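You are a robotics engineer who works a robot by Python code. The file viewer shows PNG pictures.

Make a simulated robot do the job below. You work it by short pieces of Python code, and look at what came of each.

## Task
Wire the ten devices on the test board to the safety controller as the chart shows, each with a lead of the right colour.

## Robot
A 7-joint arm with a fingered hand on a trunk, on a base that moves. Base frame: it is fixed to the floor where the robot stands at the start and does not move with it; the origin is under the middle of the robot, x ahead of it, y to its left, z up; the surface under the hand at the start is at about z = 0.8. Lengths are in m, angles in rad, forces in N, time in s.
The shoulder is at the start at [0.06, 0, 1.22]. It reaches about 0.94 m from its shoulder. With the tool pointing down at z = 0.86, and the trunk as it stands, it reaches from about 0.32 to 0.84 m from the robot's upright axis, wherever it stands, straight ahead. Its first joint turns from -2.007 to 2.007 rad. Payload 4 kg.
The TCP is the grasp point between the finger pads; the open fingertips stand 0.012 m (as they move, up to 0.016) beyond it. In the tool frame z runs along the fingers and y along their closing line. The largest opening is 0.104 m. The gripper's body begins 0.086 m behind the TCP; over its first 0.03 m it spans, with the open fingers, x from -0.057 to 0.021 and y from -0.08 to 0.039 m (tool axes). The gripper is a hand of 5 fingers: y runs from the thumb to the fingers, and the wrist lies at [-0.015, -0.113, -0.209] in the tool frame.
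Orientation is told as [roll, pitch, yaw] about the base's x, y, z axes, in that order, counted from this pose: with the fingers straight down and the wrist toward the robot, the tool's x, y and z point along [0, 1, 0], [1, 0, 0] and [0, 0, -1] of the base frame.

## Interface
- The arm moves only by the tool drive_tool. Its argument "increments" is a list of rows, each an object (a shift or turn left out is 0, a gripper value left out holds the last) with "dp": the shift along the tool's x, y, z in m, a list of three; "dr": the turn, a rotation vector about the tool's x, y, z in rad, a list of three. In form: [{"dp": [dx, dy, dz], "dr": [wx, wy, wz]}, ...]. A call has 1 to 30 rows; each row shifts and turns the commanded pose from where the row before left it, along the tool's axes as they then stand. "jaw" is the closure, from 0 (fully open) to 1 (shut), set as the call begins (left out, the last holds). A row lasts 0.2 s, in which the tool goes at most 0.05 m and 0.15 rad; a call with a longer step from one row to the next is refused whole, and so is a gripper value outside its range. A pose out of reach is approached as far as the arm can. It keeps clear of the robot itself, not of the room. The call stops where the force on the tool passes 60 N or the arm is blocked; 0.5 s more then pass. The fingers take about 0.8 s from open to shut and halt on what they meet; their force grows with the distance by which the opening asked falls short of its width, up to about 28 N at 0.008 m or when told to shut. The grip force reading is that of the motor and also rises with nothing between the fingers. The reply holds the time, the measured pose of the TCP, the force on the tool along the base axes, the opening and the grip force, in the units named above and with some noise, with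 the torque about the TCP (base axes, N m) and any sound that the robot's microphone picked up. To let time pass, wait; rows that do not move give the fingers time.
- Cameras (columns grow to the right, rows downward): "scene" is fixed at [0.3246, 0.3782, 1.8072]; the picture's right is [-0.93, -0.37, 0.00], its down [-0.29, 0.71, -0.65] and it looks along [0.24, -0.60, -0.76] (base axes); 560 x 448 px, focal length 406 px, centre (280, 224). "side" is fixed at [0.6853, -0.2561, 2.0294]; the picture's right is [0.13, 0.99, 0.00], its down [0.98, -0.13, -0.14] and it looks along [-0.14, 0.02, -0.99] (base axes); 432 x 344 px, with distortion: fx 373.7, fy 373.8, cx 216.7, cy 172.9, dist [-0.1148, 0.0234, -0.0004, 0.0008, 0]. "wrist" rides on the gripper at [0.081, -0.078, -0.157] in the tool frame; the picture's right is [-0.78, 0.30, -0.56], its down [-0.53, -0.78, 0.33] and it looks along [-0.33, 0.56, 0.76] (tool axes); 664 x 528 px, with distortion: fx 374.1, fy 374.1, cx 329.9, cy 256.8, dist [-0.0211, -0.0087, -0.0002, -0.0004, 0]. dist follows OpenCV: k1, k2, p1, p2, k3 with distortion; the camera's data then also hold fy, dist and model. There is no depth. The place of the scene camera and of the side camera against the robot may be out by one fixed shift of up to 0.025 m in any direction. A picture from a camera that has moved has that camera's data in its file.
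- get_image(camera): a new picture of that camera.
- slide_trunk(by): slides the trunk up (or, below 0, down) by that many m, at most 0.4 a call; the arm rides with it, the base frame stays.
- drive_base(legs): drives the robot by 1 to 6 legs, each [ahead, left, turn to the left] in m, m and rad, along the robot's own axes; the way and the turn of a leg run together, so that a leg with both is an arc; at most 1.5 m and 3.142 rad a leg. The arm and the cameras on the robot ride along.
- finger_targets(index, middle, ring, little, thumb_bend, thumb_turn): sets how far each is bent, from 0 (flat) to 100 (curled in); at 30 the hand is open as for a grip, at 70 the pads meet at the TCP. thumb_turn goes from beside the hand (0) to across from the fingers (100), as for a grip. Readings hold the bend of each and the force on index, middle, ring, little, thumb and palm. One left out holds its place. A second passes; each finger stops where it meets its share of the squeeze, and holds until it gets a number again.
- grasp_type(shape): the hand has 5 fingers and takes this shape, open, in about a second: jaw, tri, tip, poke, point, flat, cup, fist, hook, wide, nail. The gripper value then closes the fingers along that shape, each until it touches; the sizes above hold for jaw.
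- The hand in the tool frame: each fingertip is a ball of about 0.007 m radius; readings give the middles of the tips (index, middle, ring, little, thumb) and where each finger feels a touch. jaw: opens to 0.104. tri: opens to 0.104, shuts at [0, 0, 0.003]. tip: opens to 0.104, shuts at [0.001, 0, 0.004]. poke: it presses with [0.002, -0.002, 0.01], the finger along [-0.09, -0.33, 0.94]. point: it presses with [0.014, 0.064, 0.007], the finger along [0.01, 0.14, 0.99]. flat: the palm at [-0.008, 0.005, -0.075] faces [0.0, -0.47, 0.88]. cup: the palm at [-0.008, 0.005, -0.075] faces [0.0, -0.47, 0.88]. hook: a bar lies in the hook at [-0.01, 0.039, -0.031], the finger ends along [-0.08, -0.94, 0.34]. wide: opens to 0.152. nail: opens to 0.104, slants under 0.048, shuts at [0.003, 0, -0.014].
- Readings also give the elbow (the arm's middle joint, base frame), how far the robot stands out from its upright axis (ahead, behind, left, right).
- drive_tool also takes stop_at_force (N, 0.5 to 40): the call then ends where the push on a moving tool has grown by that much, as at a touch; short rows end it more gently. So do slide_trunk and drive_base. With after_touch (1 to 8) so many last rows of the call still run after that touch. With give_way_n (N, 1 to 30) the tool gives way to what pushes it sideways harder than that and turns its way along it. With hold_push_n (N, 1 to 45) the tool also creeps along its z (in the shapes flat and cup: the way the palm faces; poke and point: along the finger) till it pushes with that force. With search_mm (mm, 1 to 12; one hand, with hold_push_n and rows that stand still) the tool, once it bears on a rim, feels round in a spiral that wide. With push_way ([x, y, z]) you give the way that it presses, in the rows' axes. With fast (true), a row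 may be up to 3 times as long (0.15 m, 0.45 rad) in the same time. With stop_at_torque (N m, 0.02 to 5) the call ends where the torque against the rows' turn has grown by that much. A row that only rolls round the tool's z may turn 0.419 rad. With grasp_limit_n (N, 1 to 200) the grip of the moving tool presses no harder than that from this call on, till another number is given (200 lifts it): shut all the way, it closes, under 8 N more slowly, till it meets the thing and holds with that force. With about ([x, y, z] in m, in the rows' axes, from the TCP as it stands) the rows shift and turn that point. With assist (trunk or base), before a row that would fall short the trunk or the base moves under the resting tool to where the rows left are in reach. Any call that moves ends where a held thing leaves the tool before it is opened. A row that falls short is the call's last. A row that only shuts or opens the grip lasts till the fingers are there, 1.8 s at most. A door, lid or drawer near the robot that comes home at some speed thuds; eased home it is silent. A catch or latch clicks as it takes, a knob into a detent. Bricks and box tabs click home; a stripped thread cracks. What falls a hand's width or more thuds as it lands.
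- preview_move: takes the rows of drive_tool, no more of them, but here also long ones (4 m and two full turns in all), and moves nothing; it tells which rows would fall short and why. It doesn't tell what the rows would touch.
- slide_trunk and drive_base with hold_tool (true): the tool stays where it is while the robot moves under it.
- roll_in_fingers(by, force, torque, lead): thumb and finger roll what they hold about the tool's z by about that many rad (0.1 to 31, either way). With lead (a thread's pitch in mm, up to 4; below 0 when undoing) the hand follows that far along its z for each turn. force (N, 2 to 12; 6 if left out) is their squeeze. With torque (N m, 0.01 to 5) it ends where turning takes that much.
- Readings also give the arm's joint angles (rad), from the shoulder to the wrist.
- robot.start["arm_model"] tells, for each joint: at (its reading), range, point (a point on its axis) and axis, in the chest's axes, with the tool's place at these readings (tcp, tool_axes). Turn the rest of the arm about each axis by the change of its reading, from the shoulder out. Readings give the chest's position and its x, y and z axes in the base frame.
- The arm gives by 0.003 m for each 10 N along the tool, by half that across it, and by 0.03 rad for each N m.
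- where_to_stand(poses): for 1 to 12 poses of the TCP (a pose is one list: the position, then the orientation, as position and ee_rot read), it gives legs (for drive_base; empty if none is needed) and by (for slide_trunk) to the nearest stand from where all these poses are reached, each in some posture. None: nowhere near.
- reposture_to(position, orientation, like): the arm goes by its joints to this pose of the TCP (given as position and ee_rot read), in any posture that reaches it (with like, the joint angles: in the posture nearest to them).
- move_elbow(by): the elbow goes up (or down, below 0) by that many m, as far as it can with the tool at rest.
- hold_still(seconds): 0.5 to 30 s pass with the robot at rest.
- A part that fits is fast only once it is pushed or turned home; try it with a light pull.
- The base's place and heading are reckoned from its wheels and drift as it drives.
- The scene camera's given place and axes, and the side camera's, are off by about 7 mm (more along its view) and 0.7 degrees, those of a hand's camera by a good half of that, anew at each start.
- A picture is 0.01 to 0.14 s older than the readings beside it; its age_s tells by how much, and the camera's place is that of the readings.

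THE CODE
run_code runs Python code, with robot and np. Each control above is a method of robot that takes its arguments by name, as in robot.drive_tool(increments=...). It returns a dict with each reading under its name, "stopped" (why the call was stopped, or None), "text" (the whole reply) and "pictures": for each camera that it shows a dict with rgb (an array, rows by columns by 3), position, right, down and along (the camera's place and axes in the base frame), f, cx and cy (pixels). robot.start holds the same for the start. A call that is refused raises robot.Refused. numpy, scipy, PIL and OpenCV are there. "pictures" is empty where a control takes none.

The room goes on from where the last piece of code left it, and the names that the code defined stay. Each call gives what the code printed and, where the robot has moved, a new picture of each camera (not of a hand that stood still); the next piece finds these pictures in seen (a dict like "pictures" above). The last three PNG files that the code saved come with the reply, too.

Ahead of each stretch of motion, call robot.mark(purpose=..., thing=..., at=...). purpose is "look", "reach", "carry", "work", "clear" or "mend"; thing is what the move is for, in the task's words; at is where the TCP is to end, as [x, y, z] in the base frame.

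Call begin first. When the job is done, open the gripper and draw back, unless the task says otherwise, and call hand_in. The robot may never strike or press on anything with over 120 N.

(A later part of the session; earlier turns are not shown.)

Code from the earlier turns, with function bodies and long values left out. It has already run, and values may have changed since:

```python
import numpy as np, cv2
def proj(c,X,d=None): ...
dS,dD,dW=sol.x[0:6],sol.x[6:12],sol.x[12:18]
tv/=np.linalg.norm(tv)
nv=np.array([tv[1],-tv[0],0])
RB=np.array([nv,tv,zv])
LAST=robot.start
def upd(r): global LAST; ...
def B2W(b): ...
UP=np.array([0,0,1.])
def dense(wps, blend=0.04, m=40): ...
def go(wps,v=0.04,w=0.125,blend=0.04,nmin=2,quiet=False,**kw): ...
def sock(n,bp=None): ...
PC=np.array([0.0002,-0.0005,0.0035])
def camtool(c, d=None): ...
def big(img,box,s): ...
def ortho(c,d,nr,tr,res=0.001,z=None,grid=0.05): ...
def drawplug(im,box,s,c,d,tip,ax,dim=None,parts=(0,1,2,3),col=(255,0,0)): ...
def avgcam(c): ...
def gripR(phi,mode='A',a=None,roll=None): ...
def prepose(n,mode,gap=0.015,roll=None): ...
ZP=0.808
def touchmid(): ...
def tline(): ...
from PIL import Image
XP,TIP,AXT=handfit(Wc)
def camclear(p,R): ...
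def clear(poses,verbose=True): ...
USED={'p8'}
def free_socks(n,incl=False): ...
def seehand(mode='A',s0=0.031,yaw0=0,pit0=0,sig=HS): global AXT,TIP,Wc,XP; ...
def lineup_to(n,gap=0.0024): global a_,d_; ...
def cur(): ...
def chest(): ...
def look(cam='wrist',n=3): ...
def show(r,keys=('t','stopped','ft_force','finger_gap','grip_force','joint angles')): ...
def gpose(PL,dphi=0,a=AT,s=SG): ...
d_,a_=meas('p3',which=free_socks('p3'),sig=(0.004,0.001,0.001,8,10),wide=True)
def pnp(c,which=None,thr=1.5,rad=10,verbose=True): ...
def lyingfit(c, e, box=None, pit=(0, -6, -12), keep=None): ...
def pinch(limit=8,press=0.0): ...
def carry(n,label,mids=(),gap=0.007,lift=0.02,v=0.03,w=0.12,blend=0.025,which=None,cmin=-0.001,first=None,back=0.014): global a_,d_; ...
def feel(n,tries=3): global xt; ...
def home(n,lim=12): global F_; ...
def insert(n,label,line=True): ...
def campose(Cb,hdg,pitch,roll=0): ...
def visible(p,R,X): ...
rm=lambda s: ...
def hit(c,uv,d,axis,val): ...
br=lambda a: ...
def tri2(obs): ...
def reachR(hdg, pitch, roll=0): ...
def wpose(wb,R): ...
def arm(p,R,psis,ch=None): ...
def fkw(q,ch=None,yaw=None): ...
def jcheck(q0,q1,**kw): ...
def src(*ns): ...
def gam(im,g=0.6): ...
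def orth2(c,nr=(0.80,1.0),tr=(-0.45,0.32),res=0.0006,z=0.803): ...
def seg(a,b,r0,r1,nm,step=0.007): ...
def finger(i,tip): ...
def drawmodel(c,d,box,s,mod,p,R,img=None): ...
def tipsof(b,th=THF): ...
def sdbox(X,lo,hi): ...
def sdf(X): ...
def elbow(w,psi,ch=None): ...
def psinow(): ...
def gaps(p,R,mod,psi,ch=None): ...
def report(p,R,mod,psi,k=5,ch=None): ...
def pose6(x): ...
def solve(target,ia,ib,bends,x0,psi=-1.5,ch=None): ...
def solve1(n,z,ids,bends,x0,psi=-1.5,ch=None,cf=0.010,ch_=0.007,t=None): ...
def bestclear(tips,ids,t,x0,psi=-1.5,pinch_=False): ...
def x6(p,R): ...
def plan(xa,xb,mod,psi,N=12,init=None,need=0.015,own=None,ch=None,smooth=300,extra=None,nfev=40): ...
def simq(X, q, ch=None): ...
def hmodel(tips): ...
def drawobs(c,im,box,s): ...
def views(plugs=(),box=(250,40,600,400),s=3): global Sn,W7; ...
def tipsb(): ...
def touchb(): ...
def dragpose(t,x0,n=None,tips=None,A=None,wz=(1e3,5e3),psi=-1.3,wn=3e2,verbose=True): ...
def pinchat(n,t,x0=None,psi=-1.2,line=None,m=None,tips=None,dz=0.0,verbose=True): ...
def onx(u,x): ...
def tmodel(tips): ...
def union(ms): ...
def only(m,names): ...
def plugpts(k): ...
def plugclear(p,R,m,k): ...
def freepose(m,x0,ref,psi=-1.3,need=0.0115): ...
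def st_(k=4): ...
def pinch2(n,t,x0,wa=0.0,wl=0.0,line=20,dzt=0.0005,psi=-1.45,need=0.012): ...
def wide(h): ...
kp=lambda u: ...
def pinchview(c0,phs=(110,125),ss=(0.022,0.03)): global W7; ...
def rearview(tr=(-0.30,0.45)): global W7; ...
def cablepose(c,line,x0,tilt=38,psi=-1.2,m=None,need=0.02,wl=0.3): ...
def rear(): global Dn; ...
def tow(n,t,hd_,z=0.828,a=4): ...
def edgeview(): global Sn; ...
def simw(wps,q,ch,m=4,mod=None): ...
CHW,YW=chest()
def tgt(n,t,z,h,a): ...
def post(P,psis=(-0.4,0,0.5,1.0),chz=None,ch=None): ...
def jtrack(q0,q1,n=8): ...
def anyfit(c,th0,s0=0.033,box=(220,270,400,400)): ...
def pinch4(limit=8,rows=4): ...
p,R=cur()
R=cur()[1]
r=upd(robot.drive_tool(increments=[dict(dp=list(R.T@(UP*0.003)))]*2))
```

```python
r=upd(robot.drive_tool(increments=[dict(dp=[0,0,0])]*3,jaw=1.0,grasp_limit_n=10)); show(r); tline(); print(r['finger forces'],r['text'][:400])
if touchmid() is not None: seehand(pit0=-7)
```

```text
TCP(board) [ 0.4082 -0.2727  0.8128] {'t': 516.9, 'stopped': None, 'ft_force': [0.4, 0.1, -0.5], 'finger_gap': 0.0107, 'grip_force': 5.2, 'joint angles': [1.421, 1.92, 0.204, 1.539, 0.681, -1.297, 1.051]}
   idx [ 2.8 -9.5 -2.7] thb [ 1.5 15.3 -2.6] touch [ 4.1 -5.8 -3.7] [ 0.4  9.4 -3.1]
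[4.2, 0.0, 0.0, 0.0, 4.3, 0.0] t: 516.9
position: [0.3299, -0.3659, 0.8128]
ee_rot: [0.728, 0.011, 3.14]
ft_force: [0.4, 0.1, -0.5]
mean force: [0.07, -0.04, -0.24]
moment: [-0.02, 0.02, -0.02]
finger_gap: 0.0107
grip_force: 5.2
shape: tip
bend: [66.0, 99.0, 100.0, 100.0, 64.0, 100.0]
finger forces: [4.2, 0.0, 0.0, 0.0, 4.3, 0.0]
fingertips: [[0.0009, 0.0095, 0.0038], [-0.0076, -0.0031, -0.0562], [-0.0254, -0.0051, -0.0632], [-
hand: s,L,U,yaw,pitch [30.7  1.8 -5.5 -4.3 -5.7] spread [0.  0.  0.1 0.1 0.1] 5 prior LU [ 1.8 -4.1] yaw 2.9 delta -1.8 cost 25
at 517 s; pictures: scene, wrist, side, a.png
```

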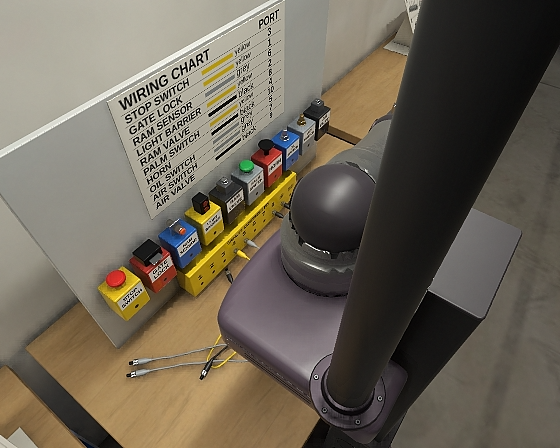

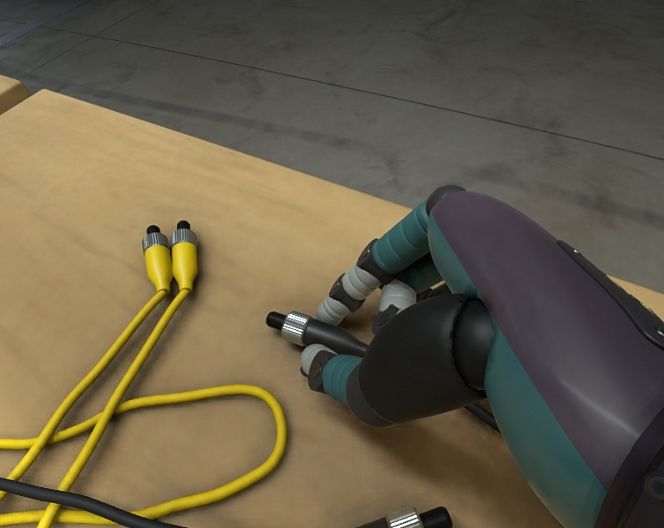

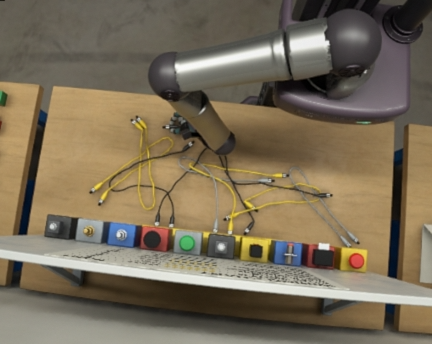

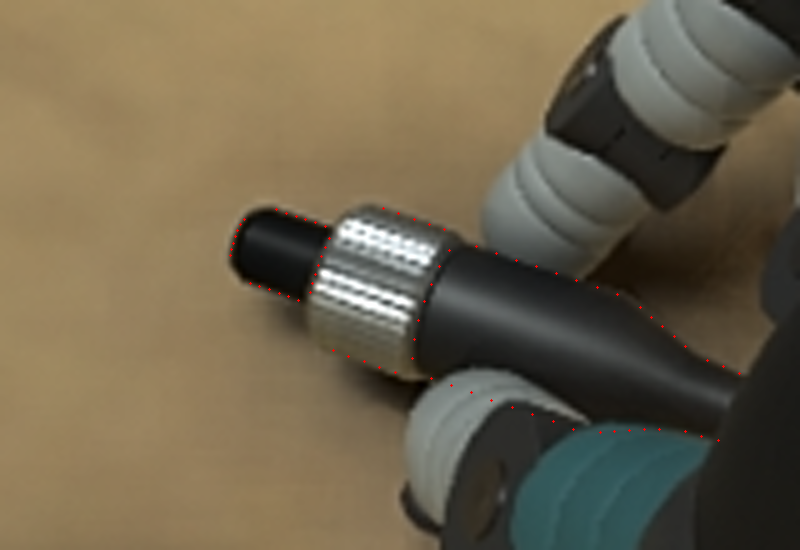

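```python
r=upd(robot.drive_tool(increments=[dict(dp=[0,0,0])]*3,jaw=1.0,grasp_limit_n=18)); show(r); tline(); print(r['finger forces'])
if touchmid() is not None: seehand(pit0=-7)
```

```text
TCP(board) [ 0.4083 -0.2727  0.8128] {'t': 517.7, 'stopped': None, 'ft_force': [0.4, -0.4, -0.6], 'finger_gap': 0.0104, 'grip_force': 7.8, 'joint angles': [1.421, 1.92, 0.204, 1.539, 0.681, -1.297, 1.049]}
   idx [ 2.8 -9.5 -2.7] thb [ 1.5 15.3 -2.6] touch [ 3.3 -4.6 -3.6] [ 1.4  9.8 -2.3]
[7.2, 0.0, 0.0, 0.0, 7.3, 0.0]
hand: s,L,U,yaw,pitch [30.7  2.4 -4.3 -4.  -5.1] spread [0.  0.  0.1 0.  0.1] 7 prior LU [ 2.6 -3.2] yaw 2.9 delta -0.8 cost 21
at 518 s; pictures: scene, wrist, side, a.png
```

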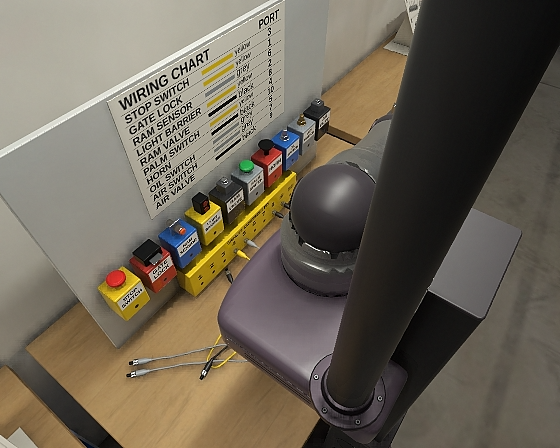

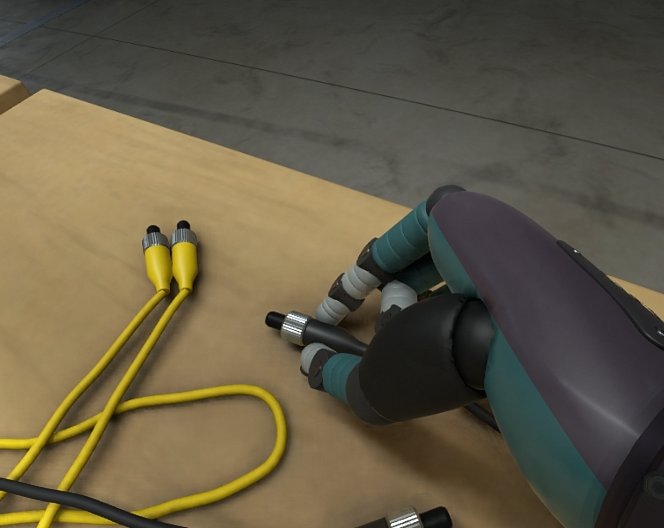

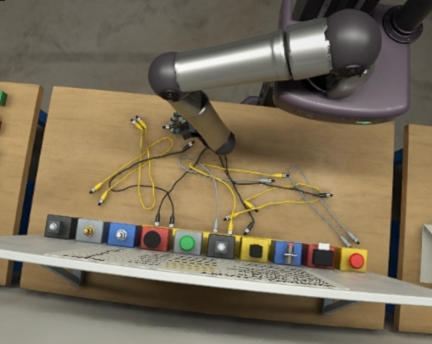

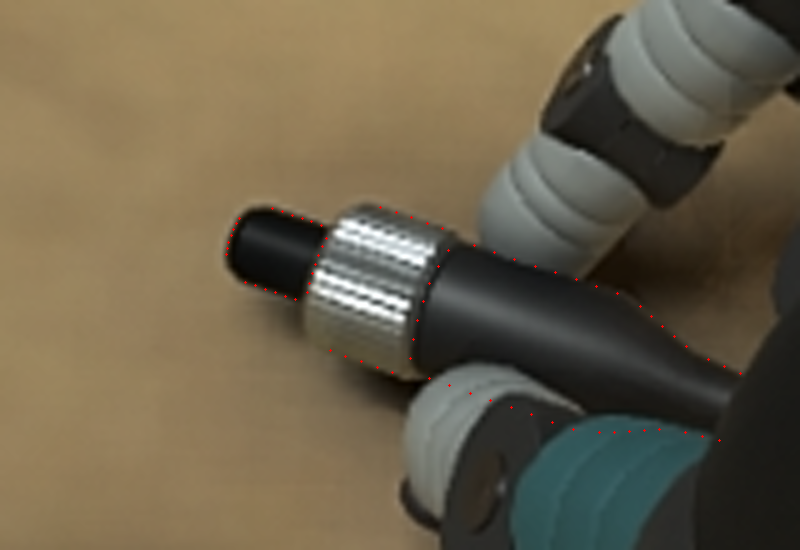

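```python
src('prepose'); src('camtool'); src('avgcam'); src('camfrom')
pp,Rp=prepose('p10','A',0.007); print(RB@pp,np.degrees(np.arcsin(Rp[2,0])))
simw([(B2W((0.47,-0.30,0.875)),gripR(-50,'A',42)),(B2W((0.62,-0.325,0.875)),gripR(-10,'A',42)),(pp,Rp)],np.array(LAST['joint angles']),CHW,m=6)
r=carry('p10','black lead to port 10',mids=[((0.47,-0.295,0.872),0.4),((0.61,-0.325,0.872),0.92)],gap=0.008,lift=0.025,v=0.025)
```

```text
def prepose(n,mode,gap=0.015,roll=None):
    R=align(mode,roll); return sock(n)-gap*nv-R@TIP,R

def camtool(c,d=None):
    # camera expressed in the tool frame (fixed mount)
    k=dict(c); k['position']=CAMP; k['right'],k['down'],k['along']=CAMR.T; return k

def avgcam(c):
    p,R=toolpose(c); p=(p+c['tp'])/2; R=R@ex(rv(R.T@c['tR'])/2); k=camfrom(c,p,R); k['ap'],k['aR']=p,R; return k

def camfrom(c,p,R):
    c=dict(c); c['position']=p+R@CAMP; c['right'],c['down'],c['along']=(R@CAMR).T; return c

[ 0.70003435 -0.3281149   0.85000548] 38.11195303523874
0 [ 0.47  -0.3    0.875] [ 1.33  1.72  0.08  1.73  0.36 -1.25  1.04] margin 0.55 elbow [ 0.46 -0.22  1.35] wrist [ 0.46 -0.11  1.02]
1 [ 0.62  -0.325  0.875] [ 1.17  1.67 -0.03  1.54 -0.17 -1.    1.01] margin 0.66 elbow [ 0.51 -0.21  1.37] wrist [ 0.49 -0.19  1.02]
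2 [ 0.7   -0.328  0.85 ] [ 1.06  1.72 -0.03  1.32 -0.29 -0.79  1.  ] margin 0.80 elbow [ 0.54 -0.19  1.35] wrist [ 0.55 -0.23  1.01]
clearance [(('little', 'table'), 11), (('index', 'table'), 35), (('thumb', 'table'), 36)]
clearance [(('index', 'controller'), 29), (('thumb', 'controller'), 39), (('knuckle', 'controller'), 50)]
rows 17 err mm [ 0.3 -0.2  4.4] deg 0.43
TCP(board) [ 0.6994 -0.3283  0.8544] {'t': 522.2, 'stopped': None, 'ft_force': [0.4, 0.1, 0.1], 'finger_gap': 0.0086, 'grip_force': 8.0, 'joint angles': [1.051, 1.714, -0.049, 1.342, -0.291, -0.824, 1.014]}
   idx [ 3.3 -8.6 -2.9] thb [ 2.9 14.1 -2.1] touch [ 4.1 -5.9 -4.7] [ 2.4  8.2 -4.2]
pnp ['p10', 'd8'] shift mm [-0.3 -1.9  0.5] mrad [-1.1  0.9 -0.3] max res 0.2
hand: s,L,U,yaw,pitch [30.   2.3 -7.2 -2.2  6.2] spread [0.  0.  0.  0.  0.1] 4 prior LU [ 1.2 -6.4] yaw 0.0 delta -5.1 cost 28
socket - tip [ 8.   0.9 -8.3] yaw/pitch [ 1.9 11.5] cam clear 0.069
at 522 s; pictures: scene, wrist, side, a.png
```

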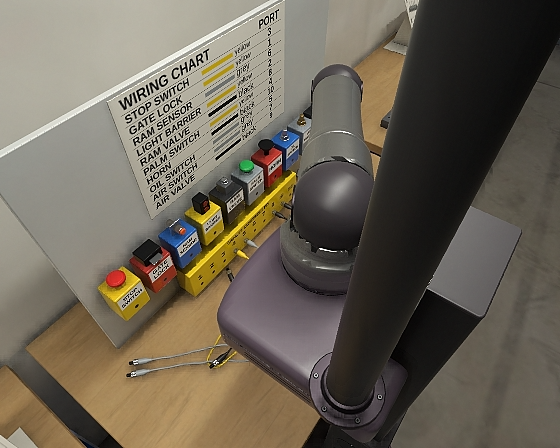

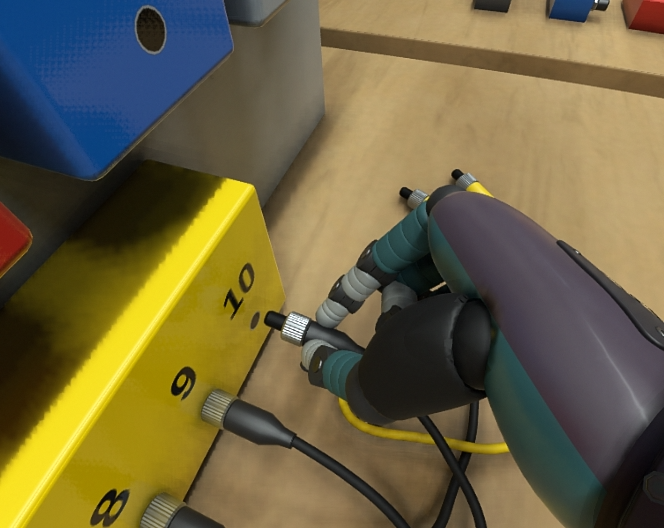

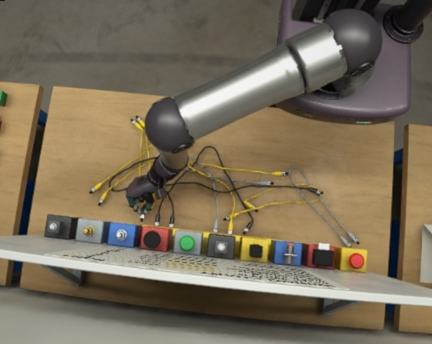

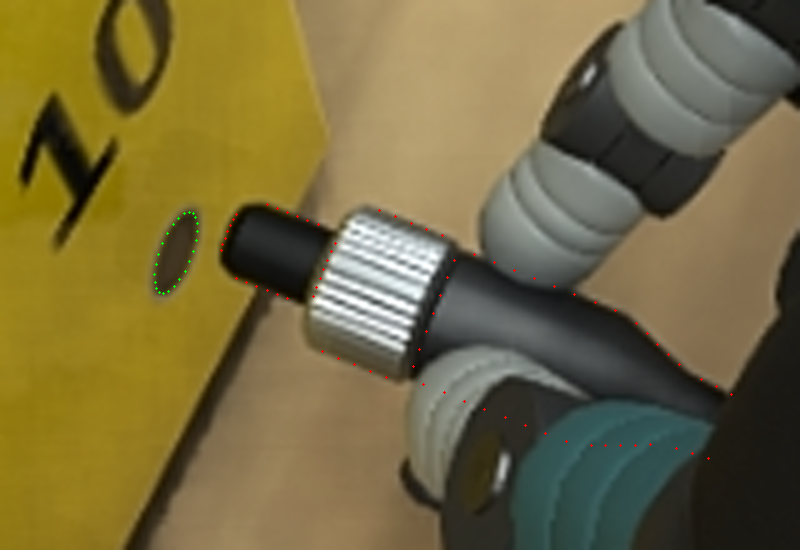

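```python
robot.mark(purpose='work',thing='black lead to port 10',at=[float(x) for x in cur()[0]+B2W(d_+[0.011,0,0])])
r=lineup_to('p10',gap=0.003); show(r)
```

```text
dyaw -2.9 dpitch -12.0
pnp ['d8'] shift mm [-0.5 -0.9  0.7] mrad [ 0.7 -0.6 -0.2] max res 0.0
hand: s,L,U,yaw,pitch [ 35.1   0.3  -1.6  11.2 -15.1] spread [0.  0.  0.2 1.  1. ] 2 prior LU [ 1.4 -2. ] yaw 2.4 delta None cost 60
socket - tip [ 4.3 -5.  -2.1] yaw/pitch [14.8 -9.5] cam clear 0.069
TCP(board) [ 0.6993 -0.3288  0.8545] {'t': 523.2, 'stopped': 'stopped in row 2: the held thing left the tool; the commanded pose is now the measured one', 'ft_force': [0.5, 0.0, 0.3], 'finger_gap': 0.0, 'grip_force': 7.6, 'joint angles': [1.049, 1.714, -0.049, 1.342, -0.29, -0.82, 1.012]}
at 523 s; pictures: scene, wrist, side, a.png
```

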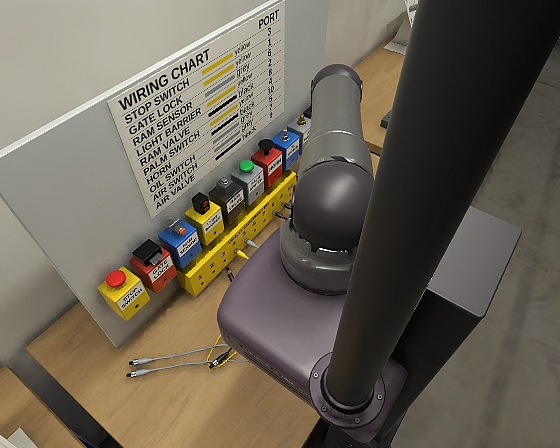

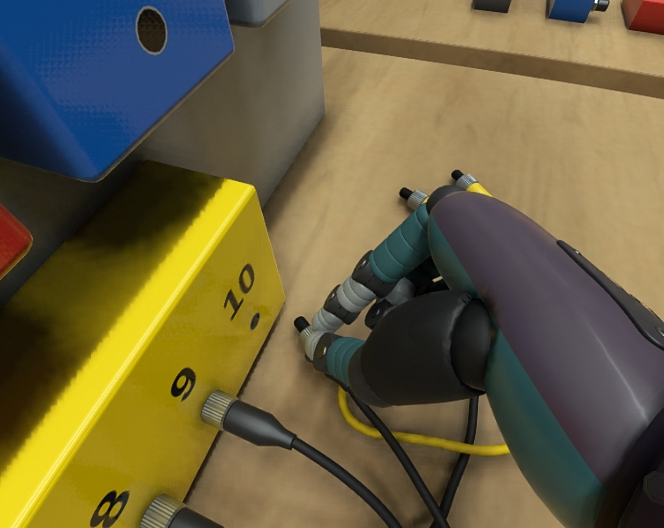

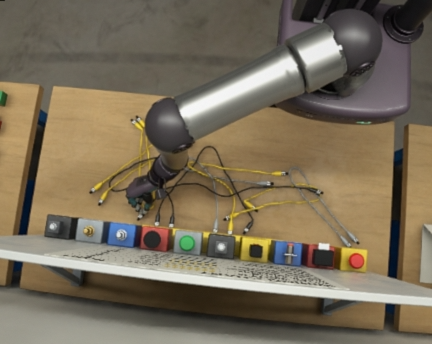

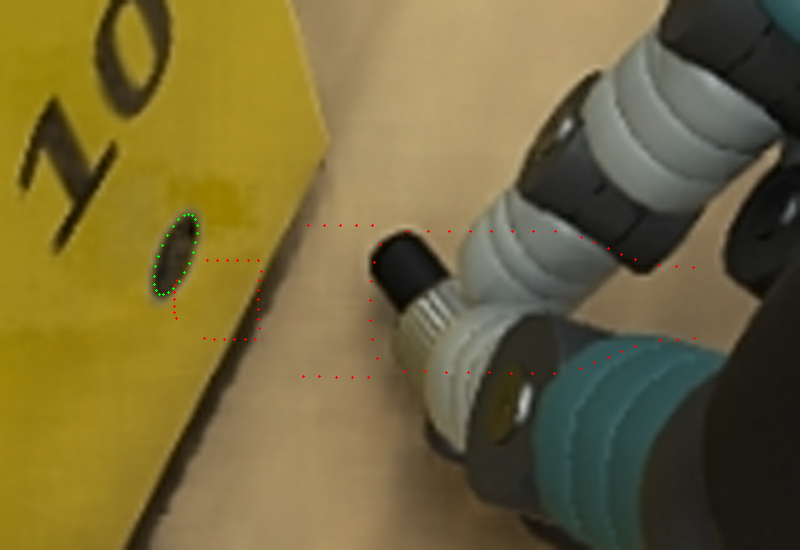

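```python
robot.mark(purpose='mend',thing='black lead to port 10',at=[float(x) for x in tgt(0.70,-0.35,0.808,-25,42)[0]])
r=go([tgt(0.688,-0.345,0.842,-15,44)],v=0.012,jaw=0.74,grasp_limit_n=8)
Wh=avgcam(look(n=4)[0]); Image.fromarray(gam(big(Wh['rgb'],(220,250,420,430),4),0.8)).save('b.png')
```

```text
rows 5 err mm [-1.3  0.1 -1.9] deg 0.18
TCP(board) [ 0.6841 -0.3448  0.8425] {'t': 524.8, 'stopped': None, 'ft_force': [0.0, -0.2, -0.5], 'finger_gap': 0.0257, 'grip_force': 0.1, 'joint angles': [1.063, 1.784, 0.04, 1.316, 0.044, -0.915, 0.972]}
at 525 s; pictures: scene, wrist, side, b.png
```

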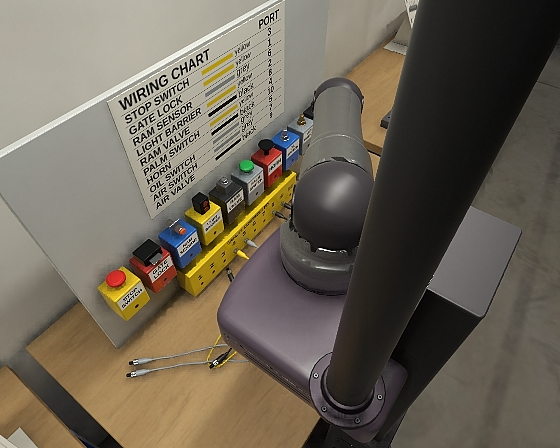

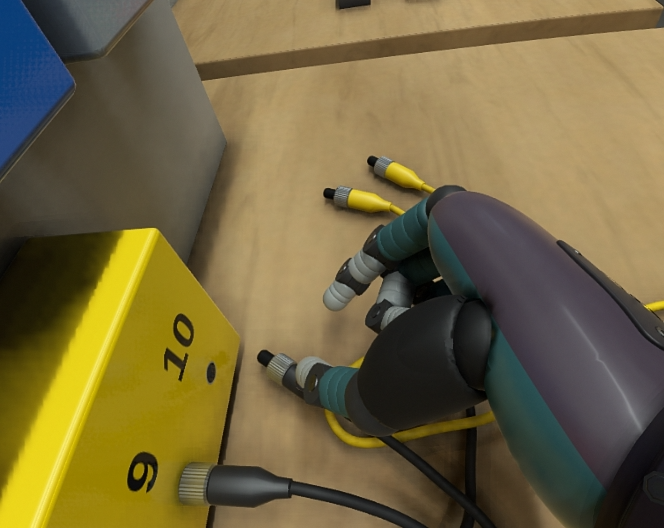

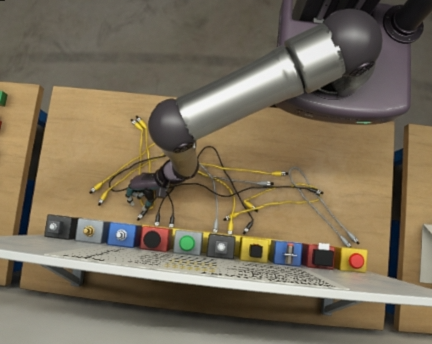

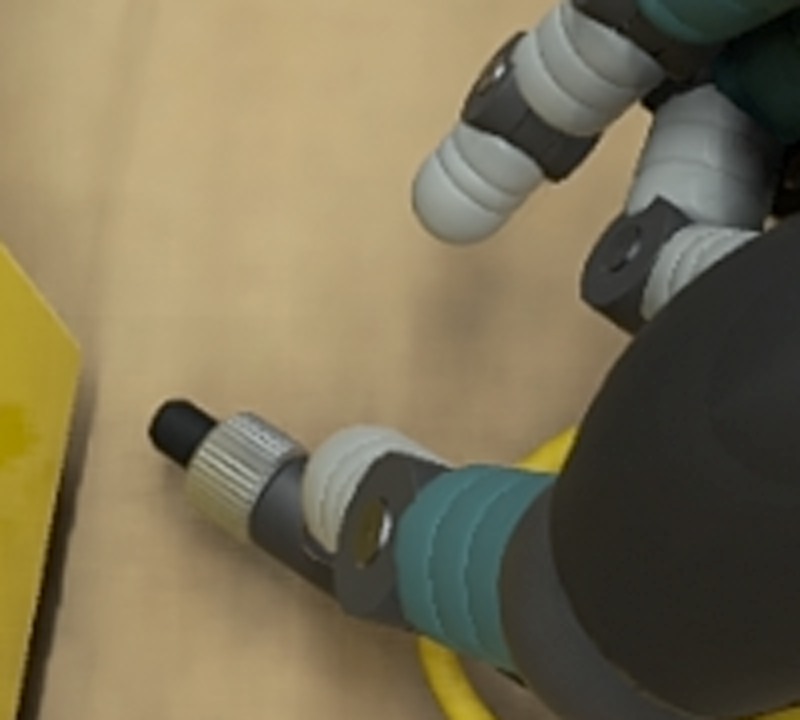

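```python
p_,R_,o=pnp(Wh,free_socks('p10',True)); print(RB@(p_-Wh['ap']))
b=hit(Wh,(260,355),dW,2,ZP); e=hit(Wh,(303,388),dW,2,ZP); h0=np.degrees(np.arctan2(*(b-e)[[1,0]])); print(b,e,h0)
ct=camtool(Wh); ut=proj(ct,Wh['tips'][4],dW); keep=lambda u:(np.linalg.norm(u-ut,axis=1)>17)&(u[:,0]<303)
xl,fl=lyingfit(Wh,(b[0],b[1],h0),keep=keep)
box=(220,290,380,450); im=gam(big(Wh['rgb'],box,5),0.8); drawplug(im,box,5,Wh,dW,*fl(xl)[:2]); Image.fromarray(im).save('a.png')
for uv in [(330,415),(340,436),(360,442),(355,365),(365,358)]: print(hit(Wh,uv,dW,2,0.803).round(3))
for a in (30,35,42):
    print(a,end=' '); clear([gpose(xl[:3],0,a)])
```

```text
pnp ['p10'] shift mm [ 0.4 -2.3  0.8] mrad [ 0.1 -0.3 -0.6] max res 0.1
[ 0.00039122 -0.00229376  0.00077011]
[ 0.73  -0.347  0.808] [ 0.703 -0.328  0.808] -35.13419305691556
lying [ 7.29700e-01 -3.47400e-01 -3.27637e+01 -4.28900e-01  1.00000e-04] cost 25
[ 0.688 -0.315  0.803]
[ 0.682 -0.304  0.803]
[ 0.672 -0.301  0.803]
[ 0.674 -0.342  0.803]
[ 0.668 -0.346  0.803]
30 clearance [(('cam', 'devices'), -12), (('thumb', 'controller'), 23), (('little', 'table'), 23)]
35 clearance [(('cam', 'devices'), 3), (('little', 'table'), 17), (('thumb', 'controller'), 27)]
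42 clearance [(('little', 'table'), 8), (('cam', 'devices'), 23), (('thumb', 'controller'), 32)]
at 525 s; pictures: a.png
```

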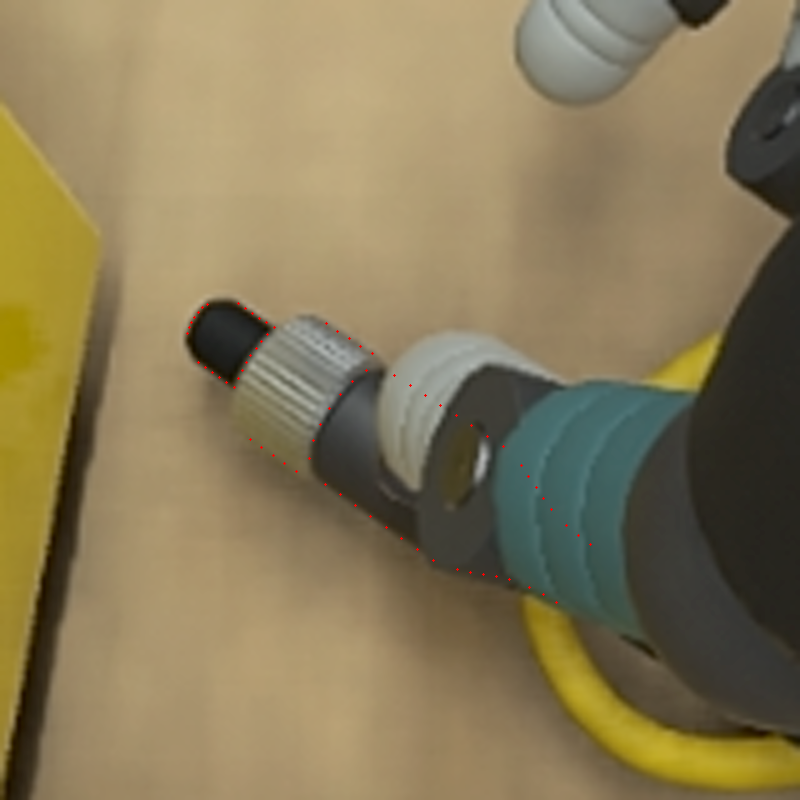

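```python
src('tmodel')
def plugs_sdf(X,names=None):
    out=[]
    for k in (names or USED):
        s=RB@sock(k); S=np.array([[s[0]-d,s[1],s[2]] for d in (0.005,0.012,0.02,0.028,0.036,0.044)]); rr=np.array([.0077,.0077,.007,.007,.005,.0035])
        out.append((np.linalg.norm(X[:,None]-S[None],axis=2)-rr).min(1))
    return np.min(out,0)
def nbclear(p,R,T=None,names=None):
    m=tmodel(np.array(LAST['fingertips']) if T is None else T); X=(p+m[0]@R.T)@RB.T; d=plugs_sdf(X,names)-m[1]; i=np.argmin(d); return round(d[i]*1e3,1),m[2][i]
PL=xl[:3].copy()
for a in (30,35,42):
    for dphi in (0,10,18,25,33):
        g,R=gpose(PL,dphi,a); print(a,dphi,nbclear(g-0.002*tv,R),'cam %.0f'%(clear([(g,R)],False)*1e3),'camclear %.0f'%(camclear(g,R)*1e3))
Image.fromarray(drawmodel(Wh,dW,(200,150,560,480),3,tmodel(np.array(LAST['fingertips'])),Wh['ap'],Wh['aR'])).save('b.png')
```

```text
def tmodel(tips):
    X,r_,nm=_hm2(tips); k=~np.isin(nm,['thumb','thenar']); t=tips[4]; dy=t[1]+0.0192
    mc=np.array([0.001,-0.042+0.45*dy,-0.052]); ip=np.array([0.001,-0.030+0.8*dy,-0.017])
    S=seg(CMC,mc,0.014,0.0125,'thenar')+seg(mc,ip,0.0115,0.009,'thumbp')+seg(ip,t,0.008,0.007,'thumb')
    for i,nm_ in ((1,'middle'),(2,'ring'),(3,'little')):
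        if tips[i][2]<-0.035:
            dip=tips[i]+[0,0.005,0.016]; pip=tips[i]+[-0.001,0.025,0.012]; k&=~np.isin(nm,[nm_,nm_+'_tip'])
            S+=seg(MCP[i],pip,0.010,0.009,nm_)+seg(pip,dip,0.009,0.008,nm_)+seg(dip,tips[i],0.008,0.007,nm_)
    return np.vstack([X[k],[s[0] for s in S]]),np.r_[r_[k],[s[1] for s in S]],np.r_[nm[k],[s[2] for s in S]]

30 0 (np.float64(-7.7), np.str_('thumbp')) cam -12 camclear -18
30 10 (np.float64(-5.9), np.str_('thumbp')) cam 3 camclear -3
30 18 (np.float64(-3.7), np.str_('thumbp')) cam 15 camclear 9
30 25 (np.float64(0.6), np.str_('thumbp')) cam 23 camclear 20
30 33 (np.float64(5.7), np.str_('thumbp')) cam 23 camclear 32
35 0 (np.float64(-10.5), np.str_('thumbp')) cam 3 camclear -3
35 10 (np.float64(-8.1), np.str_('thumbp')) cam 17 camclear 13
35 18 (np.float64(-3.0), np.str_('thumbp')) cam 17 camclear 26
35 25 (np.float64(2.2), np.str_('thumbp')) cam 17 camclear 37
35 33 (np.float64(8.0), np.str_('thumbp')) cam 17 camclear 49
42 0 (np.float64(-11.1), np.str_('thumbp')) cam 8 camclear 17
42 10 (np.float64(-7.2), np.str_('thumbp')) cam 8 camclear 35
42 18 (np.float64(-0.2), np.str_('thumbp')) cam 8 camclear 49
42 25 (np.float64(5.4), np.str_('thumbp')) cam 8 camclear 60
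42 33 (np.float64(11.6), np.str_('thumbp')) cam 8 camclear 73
at 525 s; pictures: b.png
```

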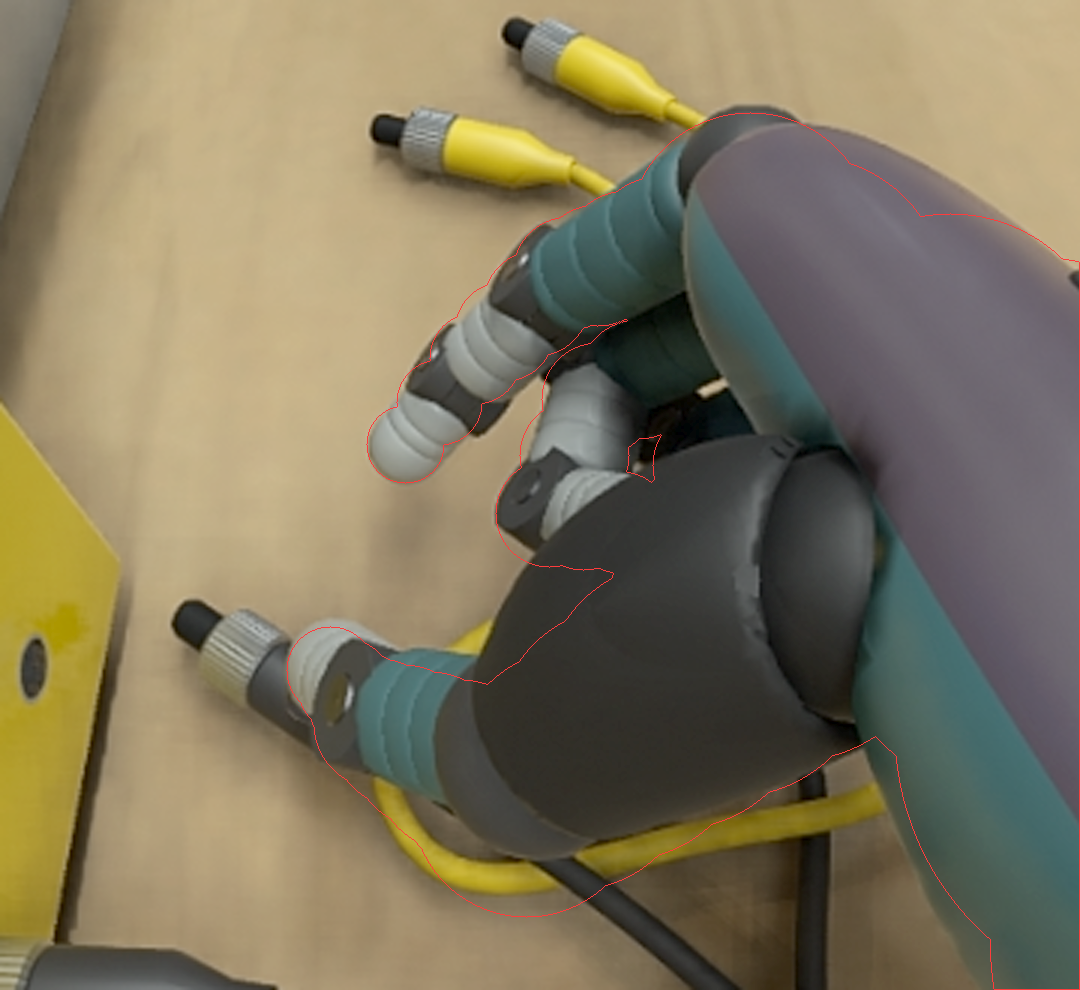

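```python
def pressto(F=5.0,k=0.00035,tries=3):
    for i in range(tries):
        f=LAST['ft_force'][2]
        if abs(f-F)<1.2: break
        R=cur()[1]; r=upd(robot.drive_tool(increments=[dict(dp=list(R.T@(-UP*np.clip((F-f)*k,-0.002,0.002))))]))
    print('press',LAST['ft_force'],'touch',touchb(),'tips',tipsb()[[0,4]].tolist())
g,R=gpose(PL,22,42,0.031); off=cur()[0]-Wh['ap']; print(off)
r=go([(g+off+UP*0.016-nv*0.003,R),(g+off+UP*0.004,R)],v=0.008,w=0.1,blend=0.005,quiet=True,jaw=0.78,stop_at_force=4); print(r['stopped'],r['ft_force'],touchb())
if not r['stopped']:
    r=upd(robot.drive_tool(increments=[dict(dp=list(R.T@(-UP*0.0022)))]*2)); pressto(5.5)
    c=look(n=3)[0]; Image.fromarray(gam(big(c['rgb'],(220,260,400,420),4),0.8)).save('b.png')
```

```text
[ 0.00012013 -0.00027402 -0.00103535]
None [0.4, -0.2, 1.4] []
press [-0.5, 0.0, 3.0] touch [[0.7028, -0.3479, 0.7998], None, None, None, [0.7103, -0.3144, 0.8004]] tips [[0.7031, -0.3472, 0.8096], [0.7082, -0.3153, 0.8094]]
at 530 s; pictures: scene, wrist, side, b.png
```

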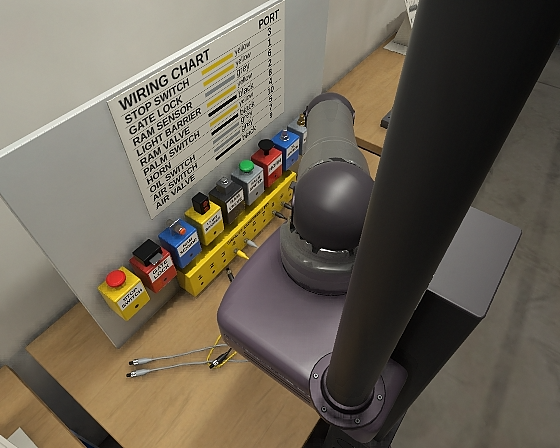

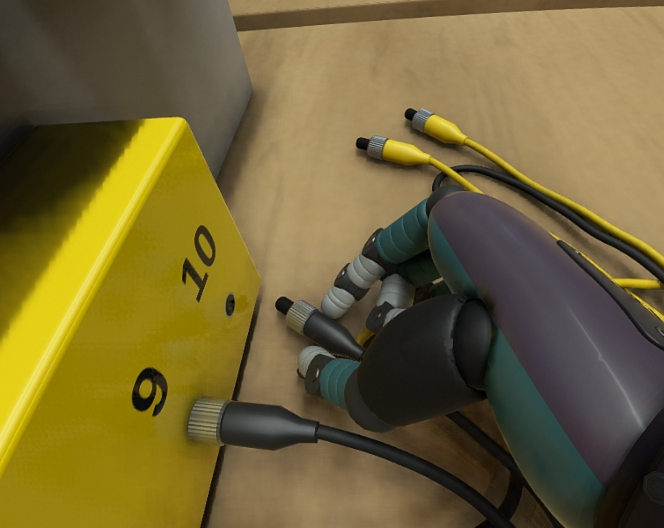

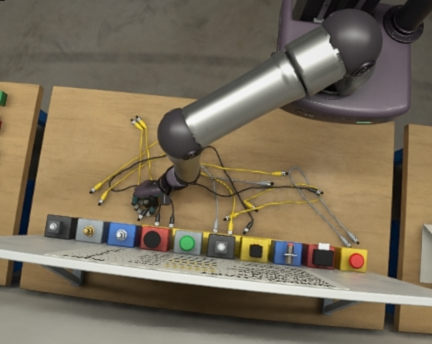

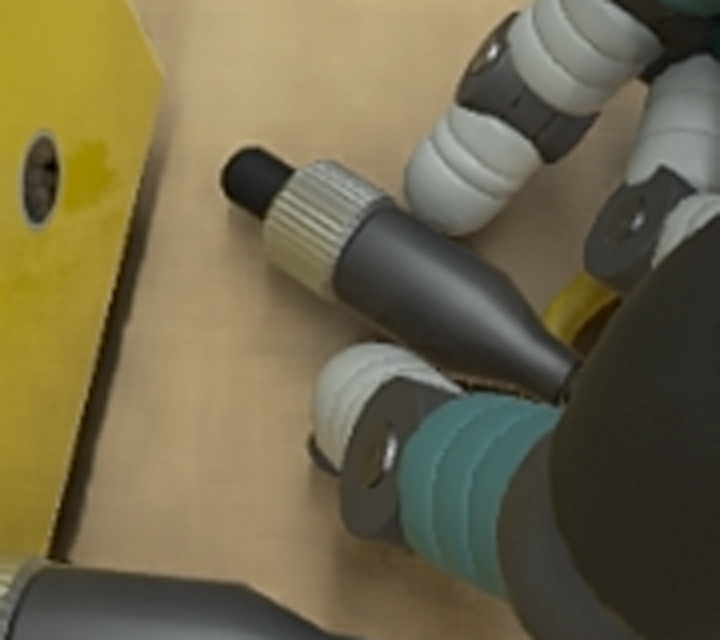

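```python
R=cur()[1]
r=upd(robot.drive_tool(increments=[dict(dp=list(R.T@(-UP*0.0018)))])); print(r['ft_force'],touchb(),tipsb()[[0,4]].tolist())
r=upd(robot.drive_tool(increments=[dict(dp=[0,0,0])]*4,jaw=1.0,grasp_limit_n=8)); show(r); print(r['finger forces'],touchb(),tipsb()[[0,4]].tolist()); tline()
c=look(n=3)[0]; Image.fromarray(gam(big(c['rgb'],(220,260,400,420),4),0.8)).save('b.png')
```

```text
[-1.6, 1.7, 9.6] [[0.7017, -0.3461, 0.7983], None, None, None, [0.7084, -0.3137, 0.7984]] [[0.7021, -0.3454, 0.8067], [0.7069, -0.3154, 0.8094]]
TCP(board) [ 0.7014 -0.3327  0.8113] {'t': 531.8, 'stopped': None, 'ft_force': [-2.2, 0.0, 9.0], 'finger_gap': 0.0151, 'grip_force': 7.5, 'joint angles': [1.025, 1.874, 0.037, 1.192, 0.023, -0.862, 0.948]}
[11.6, 0.0, 0.0, 0.0, 8.9, 0.0] [[0.7036, -0.343, 0.8052], None, None, None, [0.7061, -0.323, 0.8074]] [[0.7021, -0.3462, 0.8092], [0.7063, -0.3201, 0.8115]]
   idx [  2.9 -13.1  -2.5] thb [ 2.5 13.3 -0.3] touch [ 3.1 -9.8 -6.6] [ 2.1 10.4 -4.4]
at 532 s; pictures: scene, wrist, side, b.png
```

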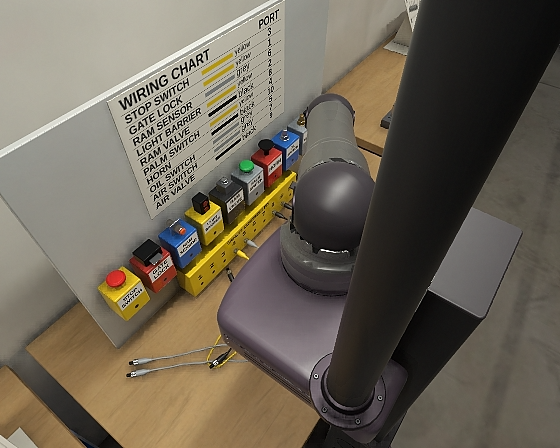

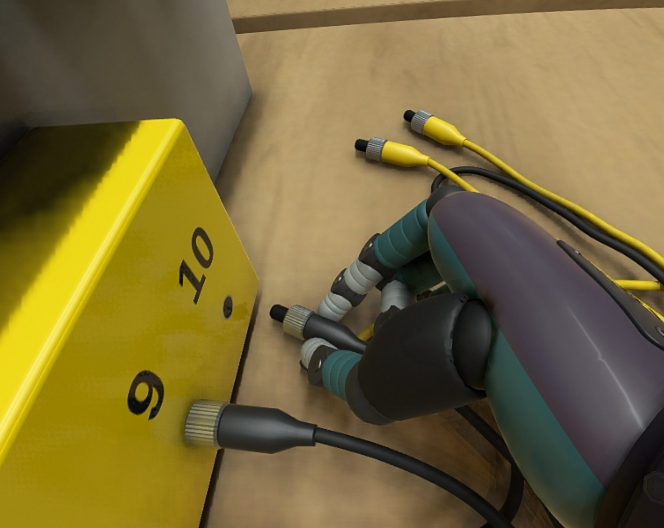

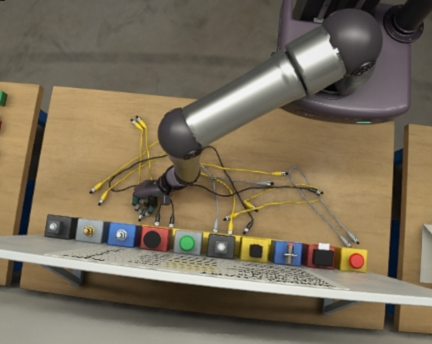

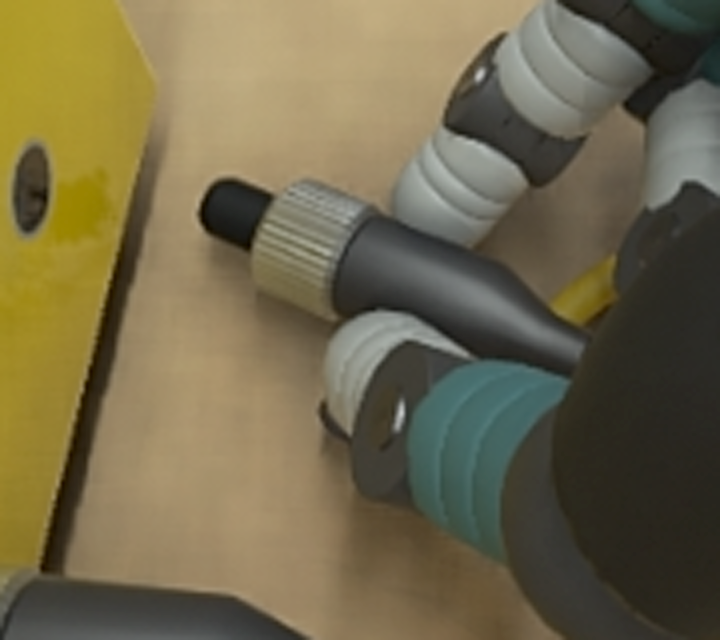

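```python
R=cur()[1]
r=upd(robot.drive_tool(increments=[dict(dp=list(R.T@(UP*d))) for d in (0.0008,0.0008,0.001,0.002,0.003)])); show(r); print(r['finger forces'],touchb(),tipsb()[[0,4]].tolist()); tline()
if touchmid() is not None: seehand(pit0=-7)
```

```text
TCP(board) [ 0.7029 -0.331   0.815 ] {'t': 533.5, 'stopped': None, 'ft_force': [0.3, 0.9, -0.2], 'finger_gap': 0.0156, 'grip_force': 3.5, 'joint angles': [1.023, 1.859, 0.038, 1.215, 0.024, -0.86, 0.946]}
[2.1, 0.0, 0.0, 0.0, 2.1, 0.0] [[0.705, -0.3381, 0.8121], None, None, None, [0.7061, -0.3231, 0.8128]] [[0.7037, -0.3444, 0.8129], [0.7079, -0.3174, 0.8148]]
   idx [  2.9 -13.1  -2.5] thb [ 2.2 14.3 -0.7] touch [ 2.9 -6.6 -3.4] [ 1.3  8.3 -2.5]
hand: s,L,U,yaw,pitch [ 30.    0.5  -3.8 -10.3 -10.4] spread [0. 0. 0. 0. 0.] 2 prior LU [ 0.8 -4.3] yaw 1.0 delta -3.5 cost 15
at 533 s; pictures: scene, wrist, side, a.png
```

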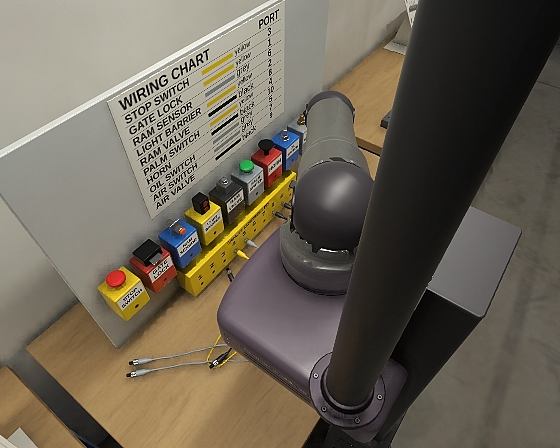

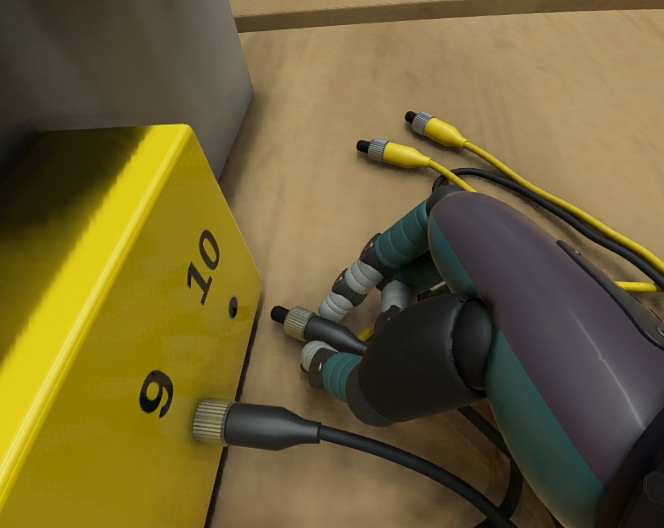

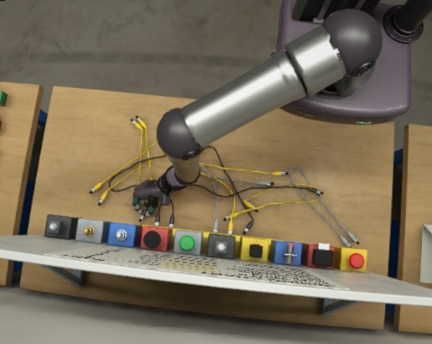

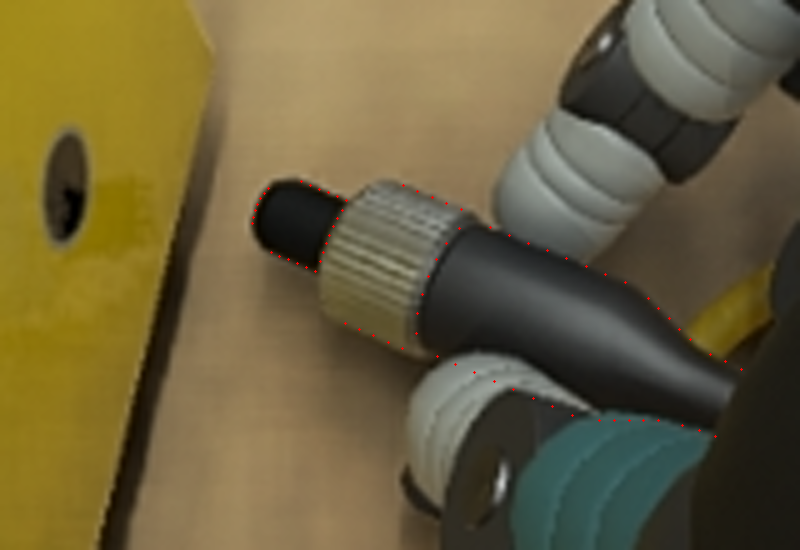

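```python
import linecache
ks=[k for k in linecache.cache if not k.endswith('.py')]
robot.mark(purpose='mend',thing='black lead to port 10',at=[float(x) for x in tgt(0.568,-0.28,0.808,-35,0)[0]])
WK=[tgt(0.695,-0.335,0.828,-11,42),tgt(0.64,-0.335,0.84,-20,40),tgt(0.575,-0.285,0.835,-35,36)]
print([nbclear(*w) for w in dense([cur()]+WK,0.02,m=4)][::2])
r=go(WK,v=0.018,blend=0.02); tline()
Wh=avgcam(look(n=3)[0]); im=ortho(Wh,dW,(0.48,0.68),(-0.40,-0.18),0.0003,z=0.803); Image.fromarray(im).save('b.png')
```

```text
[(np.float64(3.4), np.str_('thumbp')), (np.float64(6.2), np.str_('thumbp')), (np.float64(9.4), np.str_('thumbp')), (np.float64(16.1), np.str_('thumbp')), (np.float64(26.2), np.str_('thumbp')), (np.float64(31.6), np.str_('thumbp')), (np.float64(37.5), np.str_('thumbp')), (np.float64(51.2), np.str_('thumbp')), (np.float64(62.3), np.str_('thumb')), (np.float64(80.3), np.str_('thumb')), (np.float64(103.1), np.str_('thumb'))]
rows 11 err mm [-1.3 -0.  -0.4] deg 0.51
TCP(board) [ 0.5716 -0.2842  0.8373] {'t': 536.2, 'stopped': None, 'ft_force': [-0.7, 0.7, -0.7], 'finger_gap': 0.0164, 'grip_force': 4.1, 'joint angles': [1.086, 1.765, 0.073, 1.593, 0.405, -1.082, 0.909]}
   idx [  2.3 -10.6  -1.6] thb [ 2.1 13.4 -1.2] touch [ 2.1 -8.2 -1.8] [ 1.6  6.9 -1.8]
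at 536 s; pictures: scene, wrist, side, b.png
```

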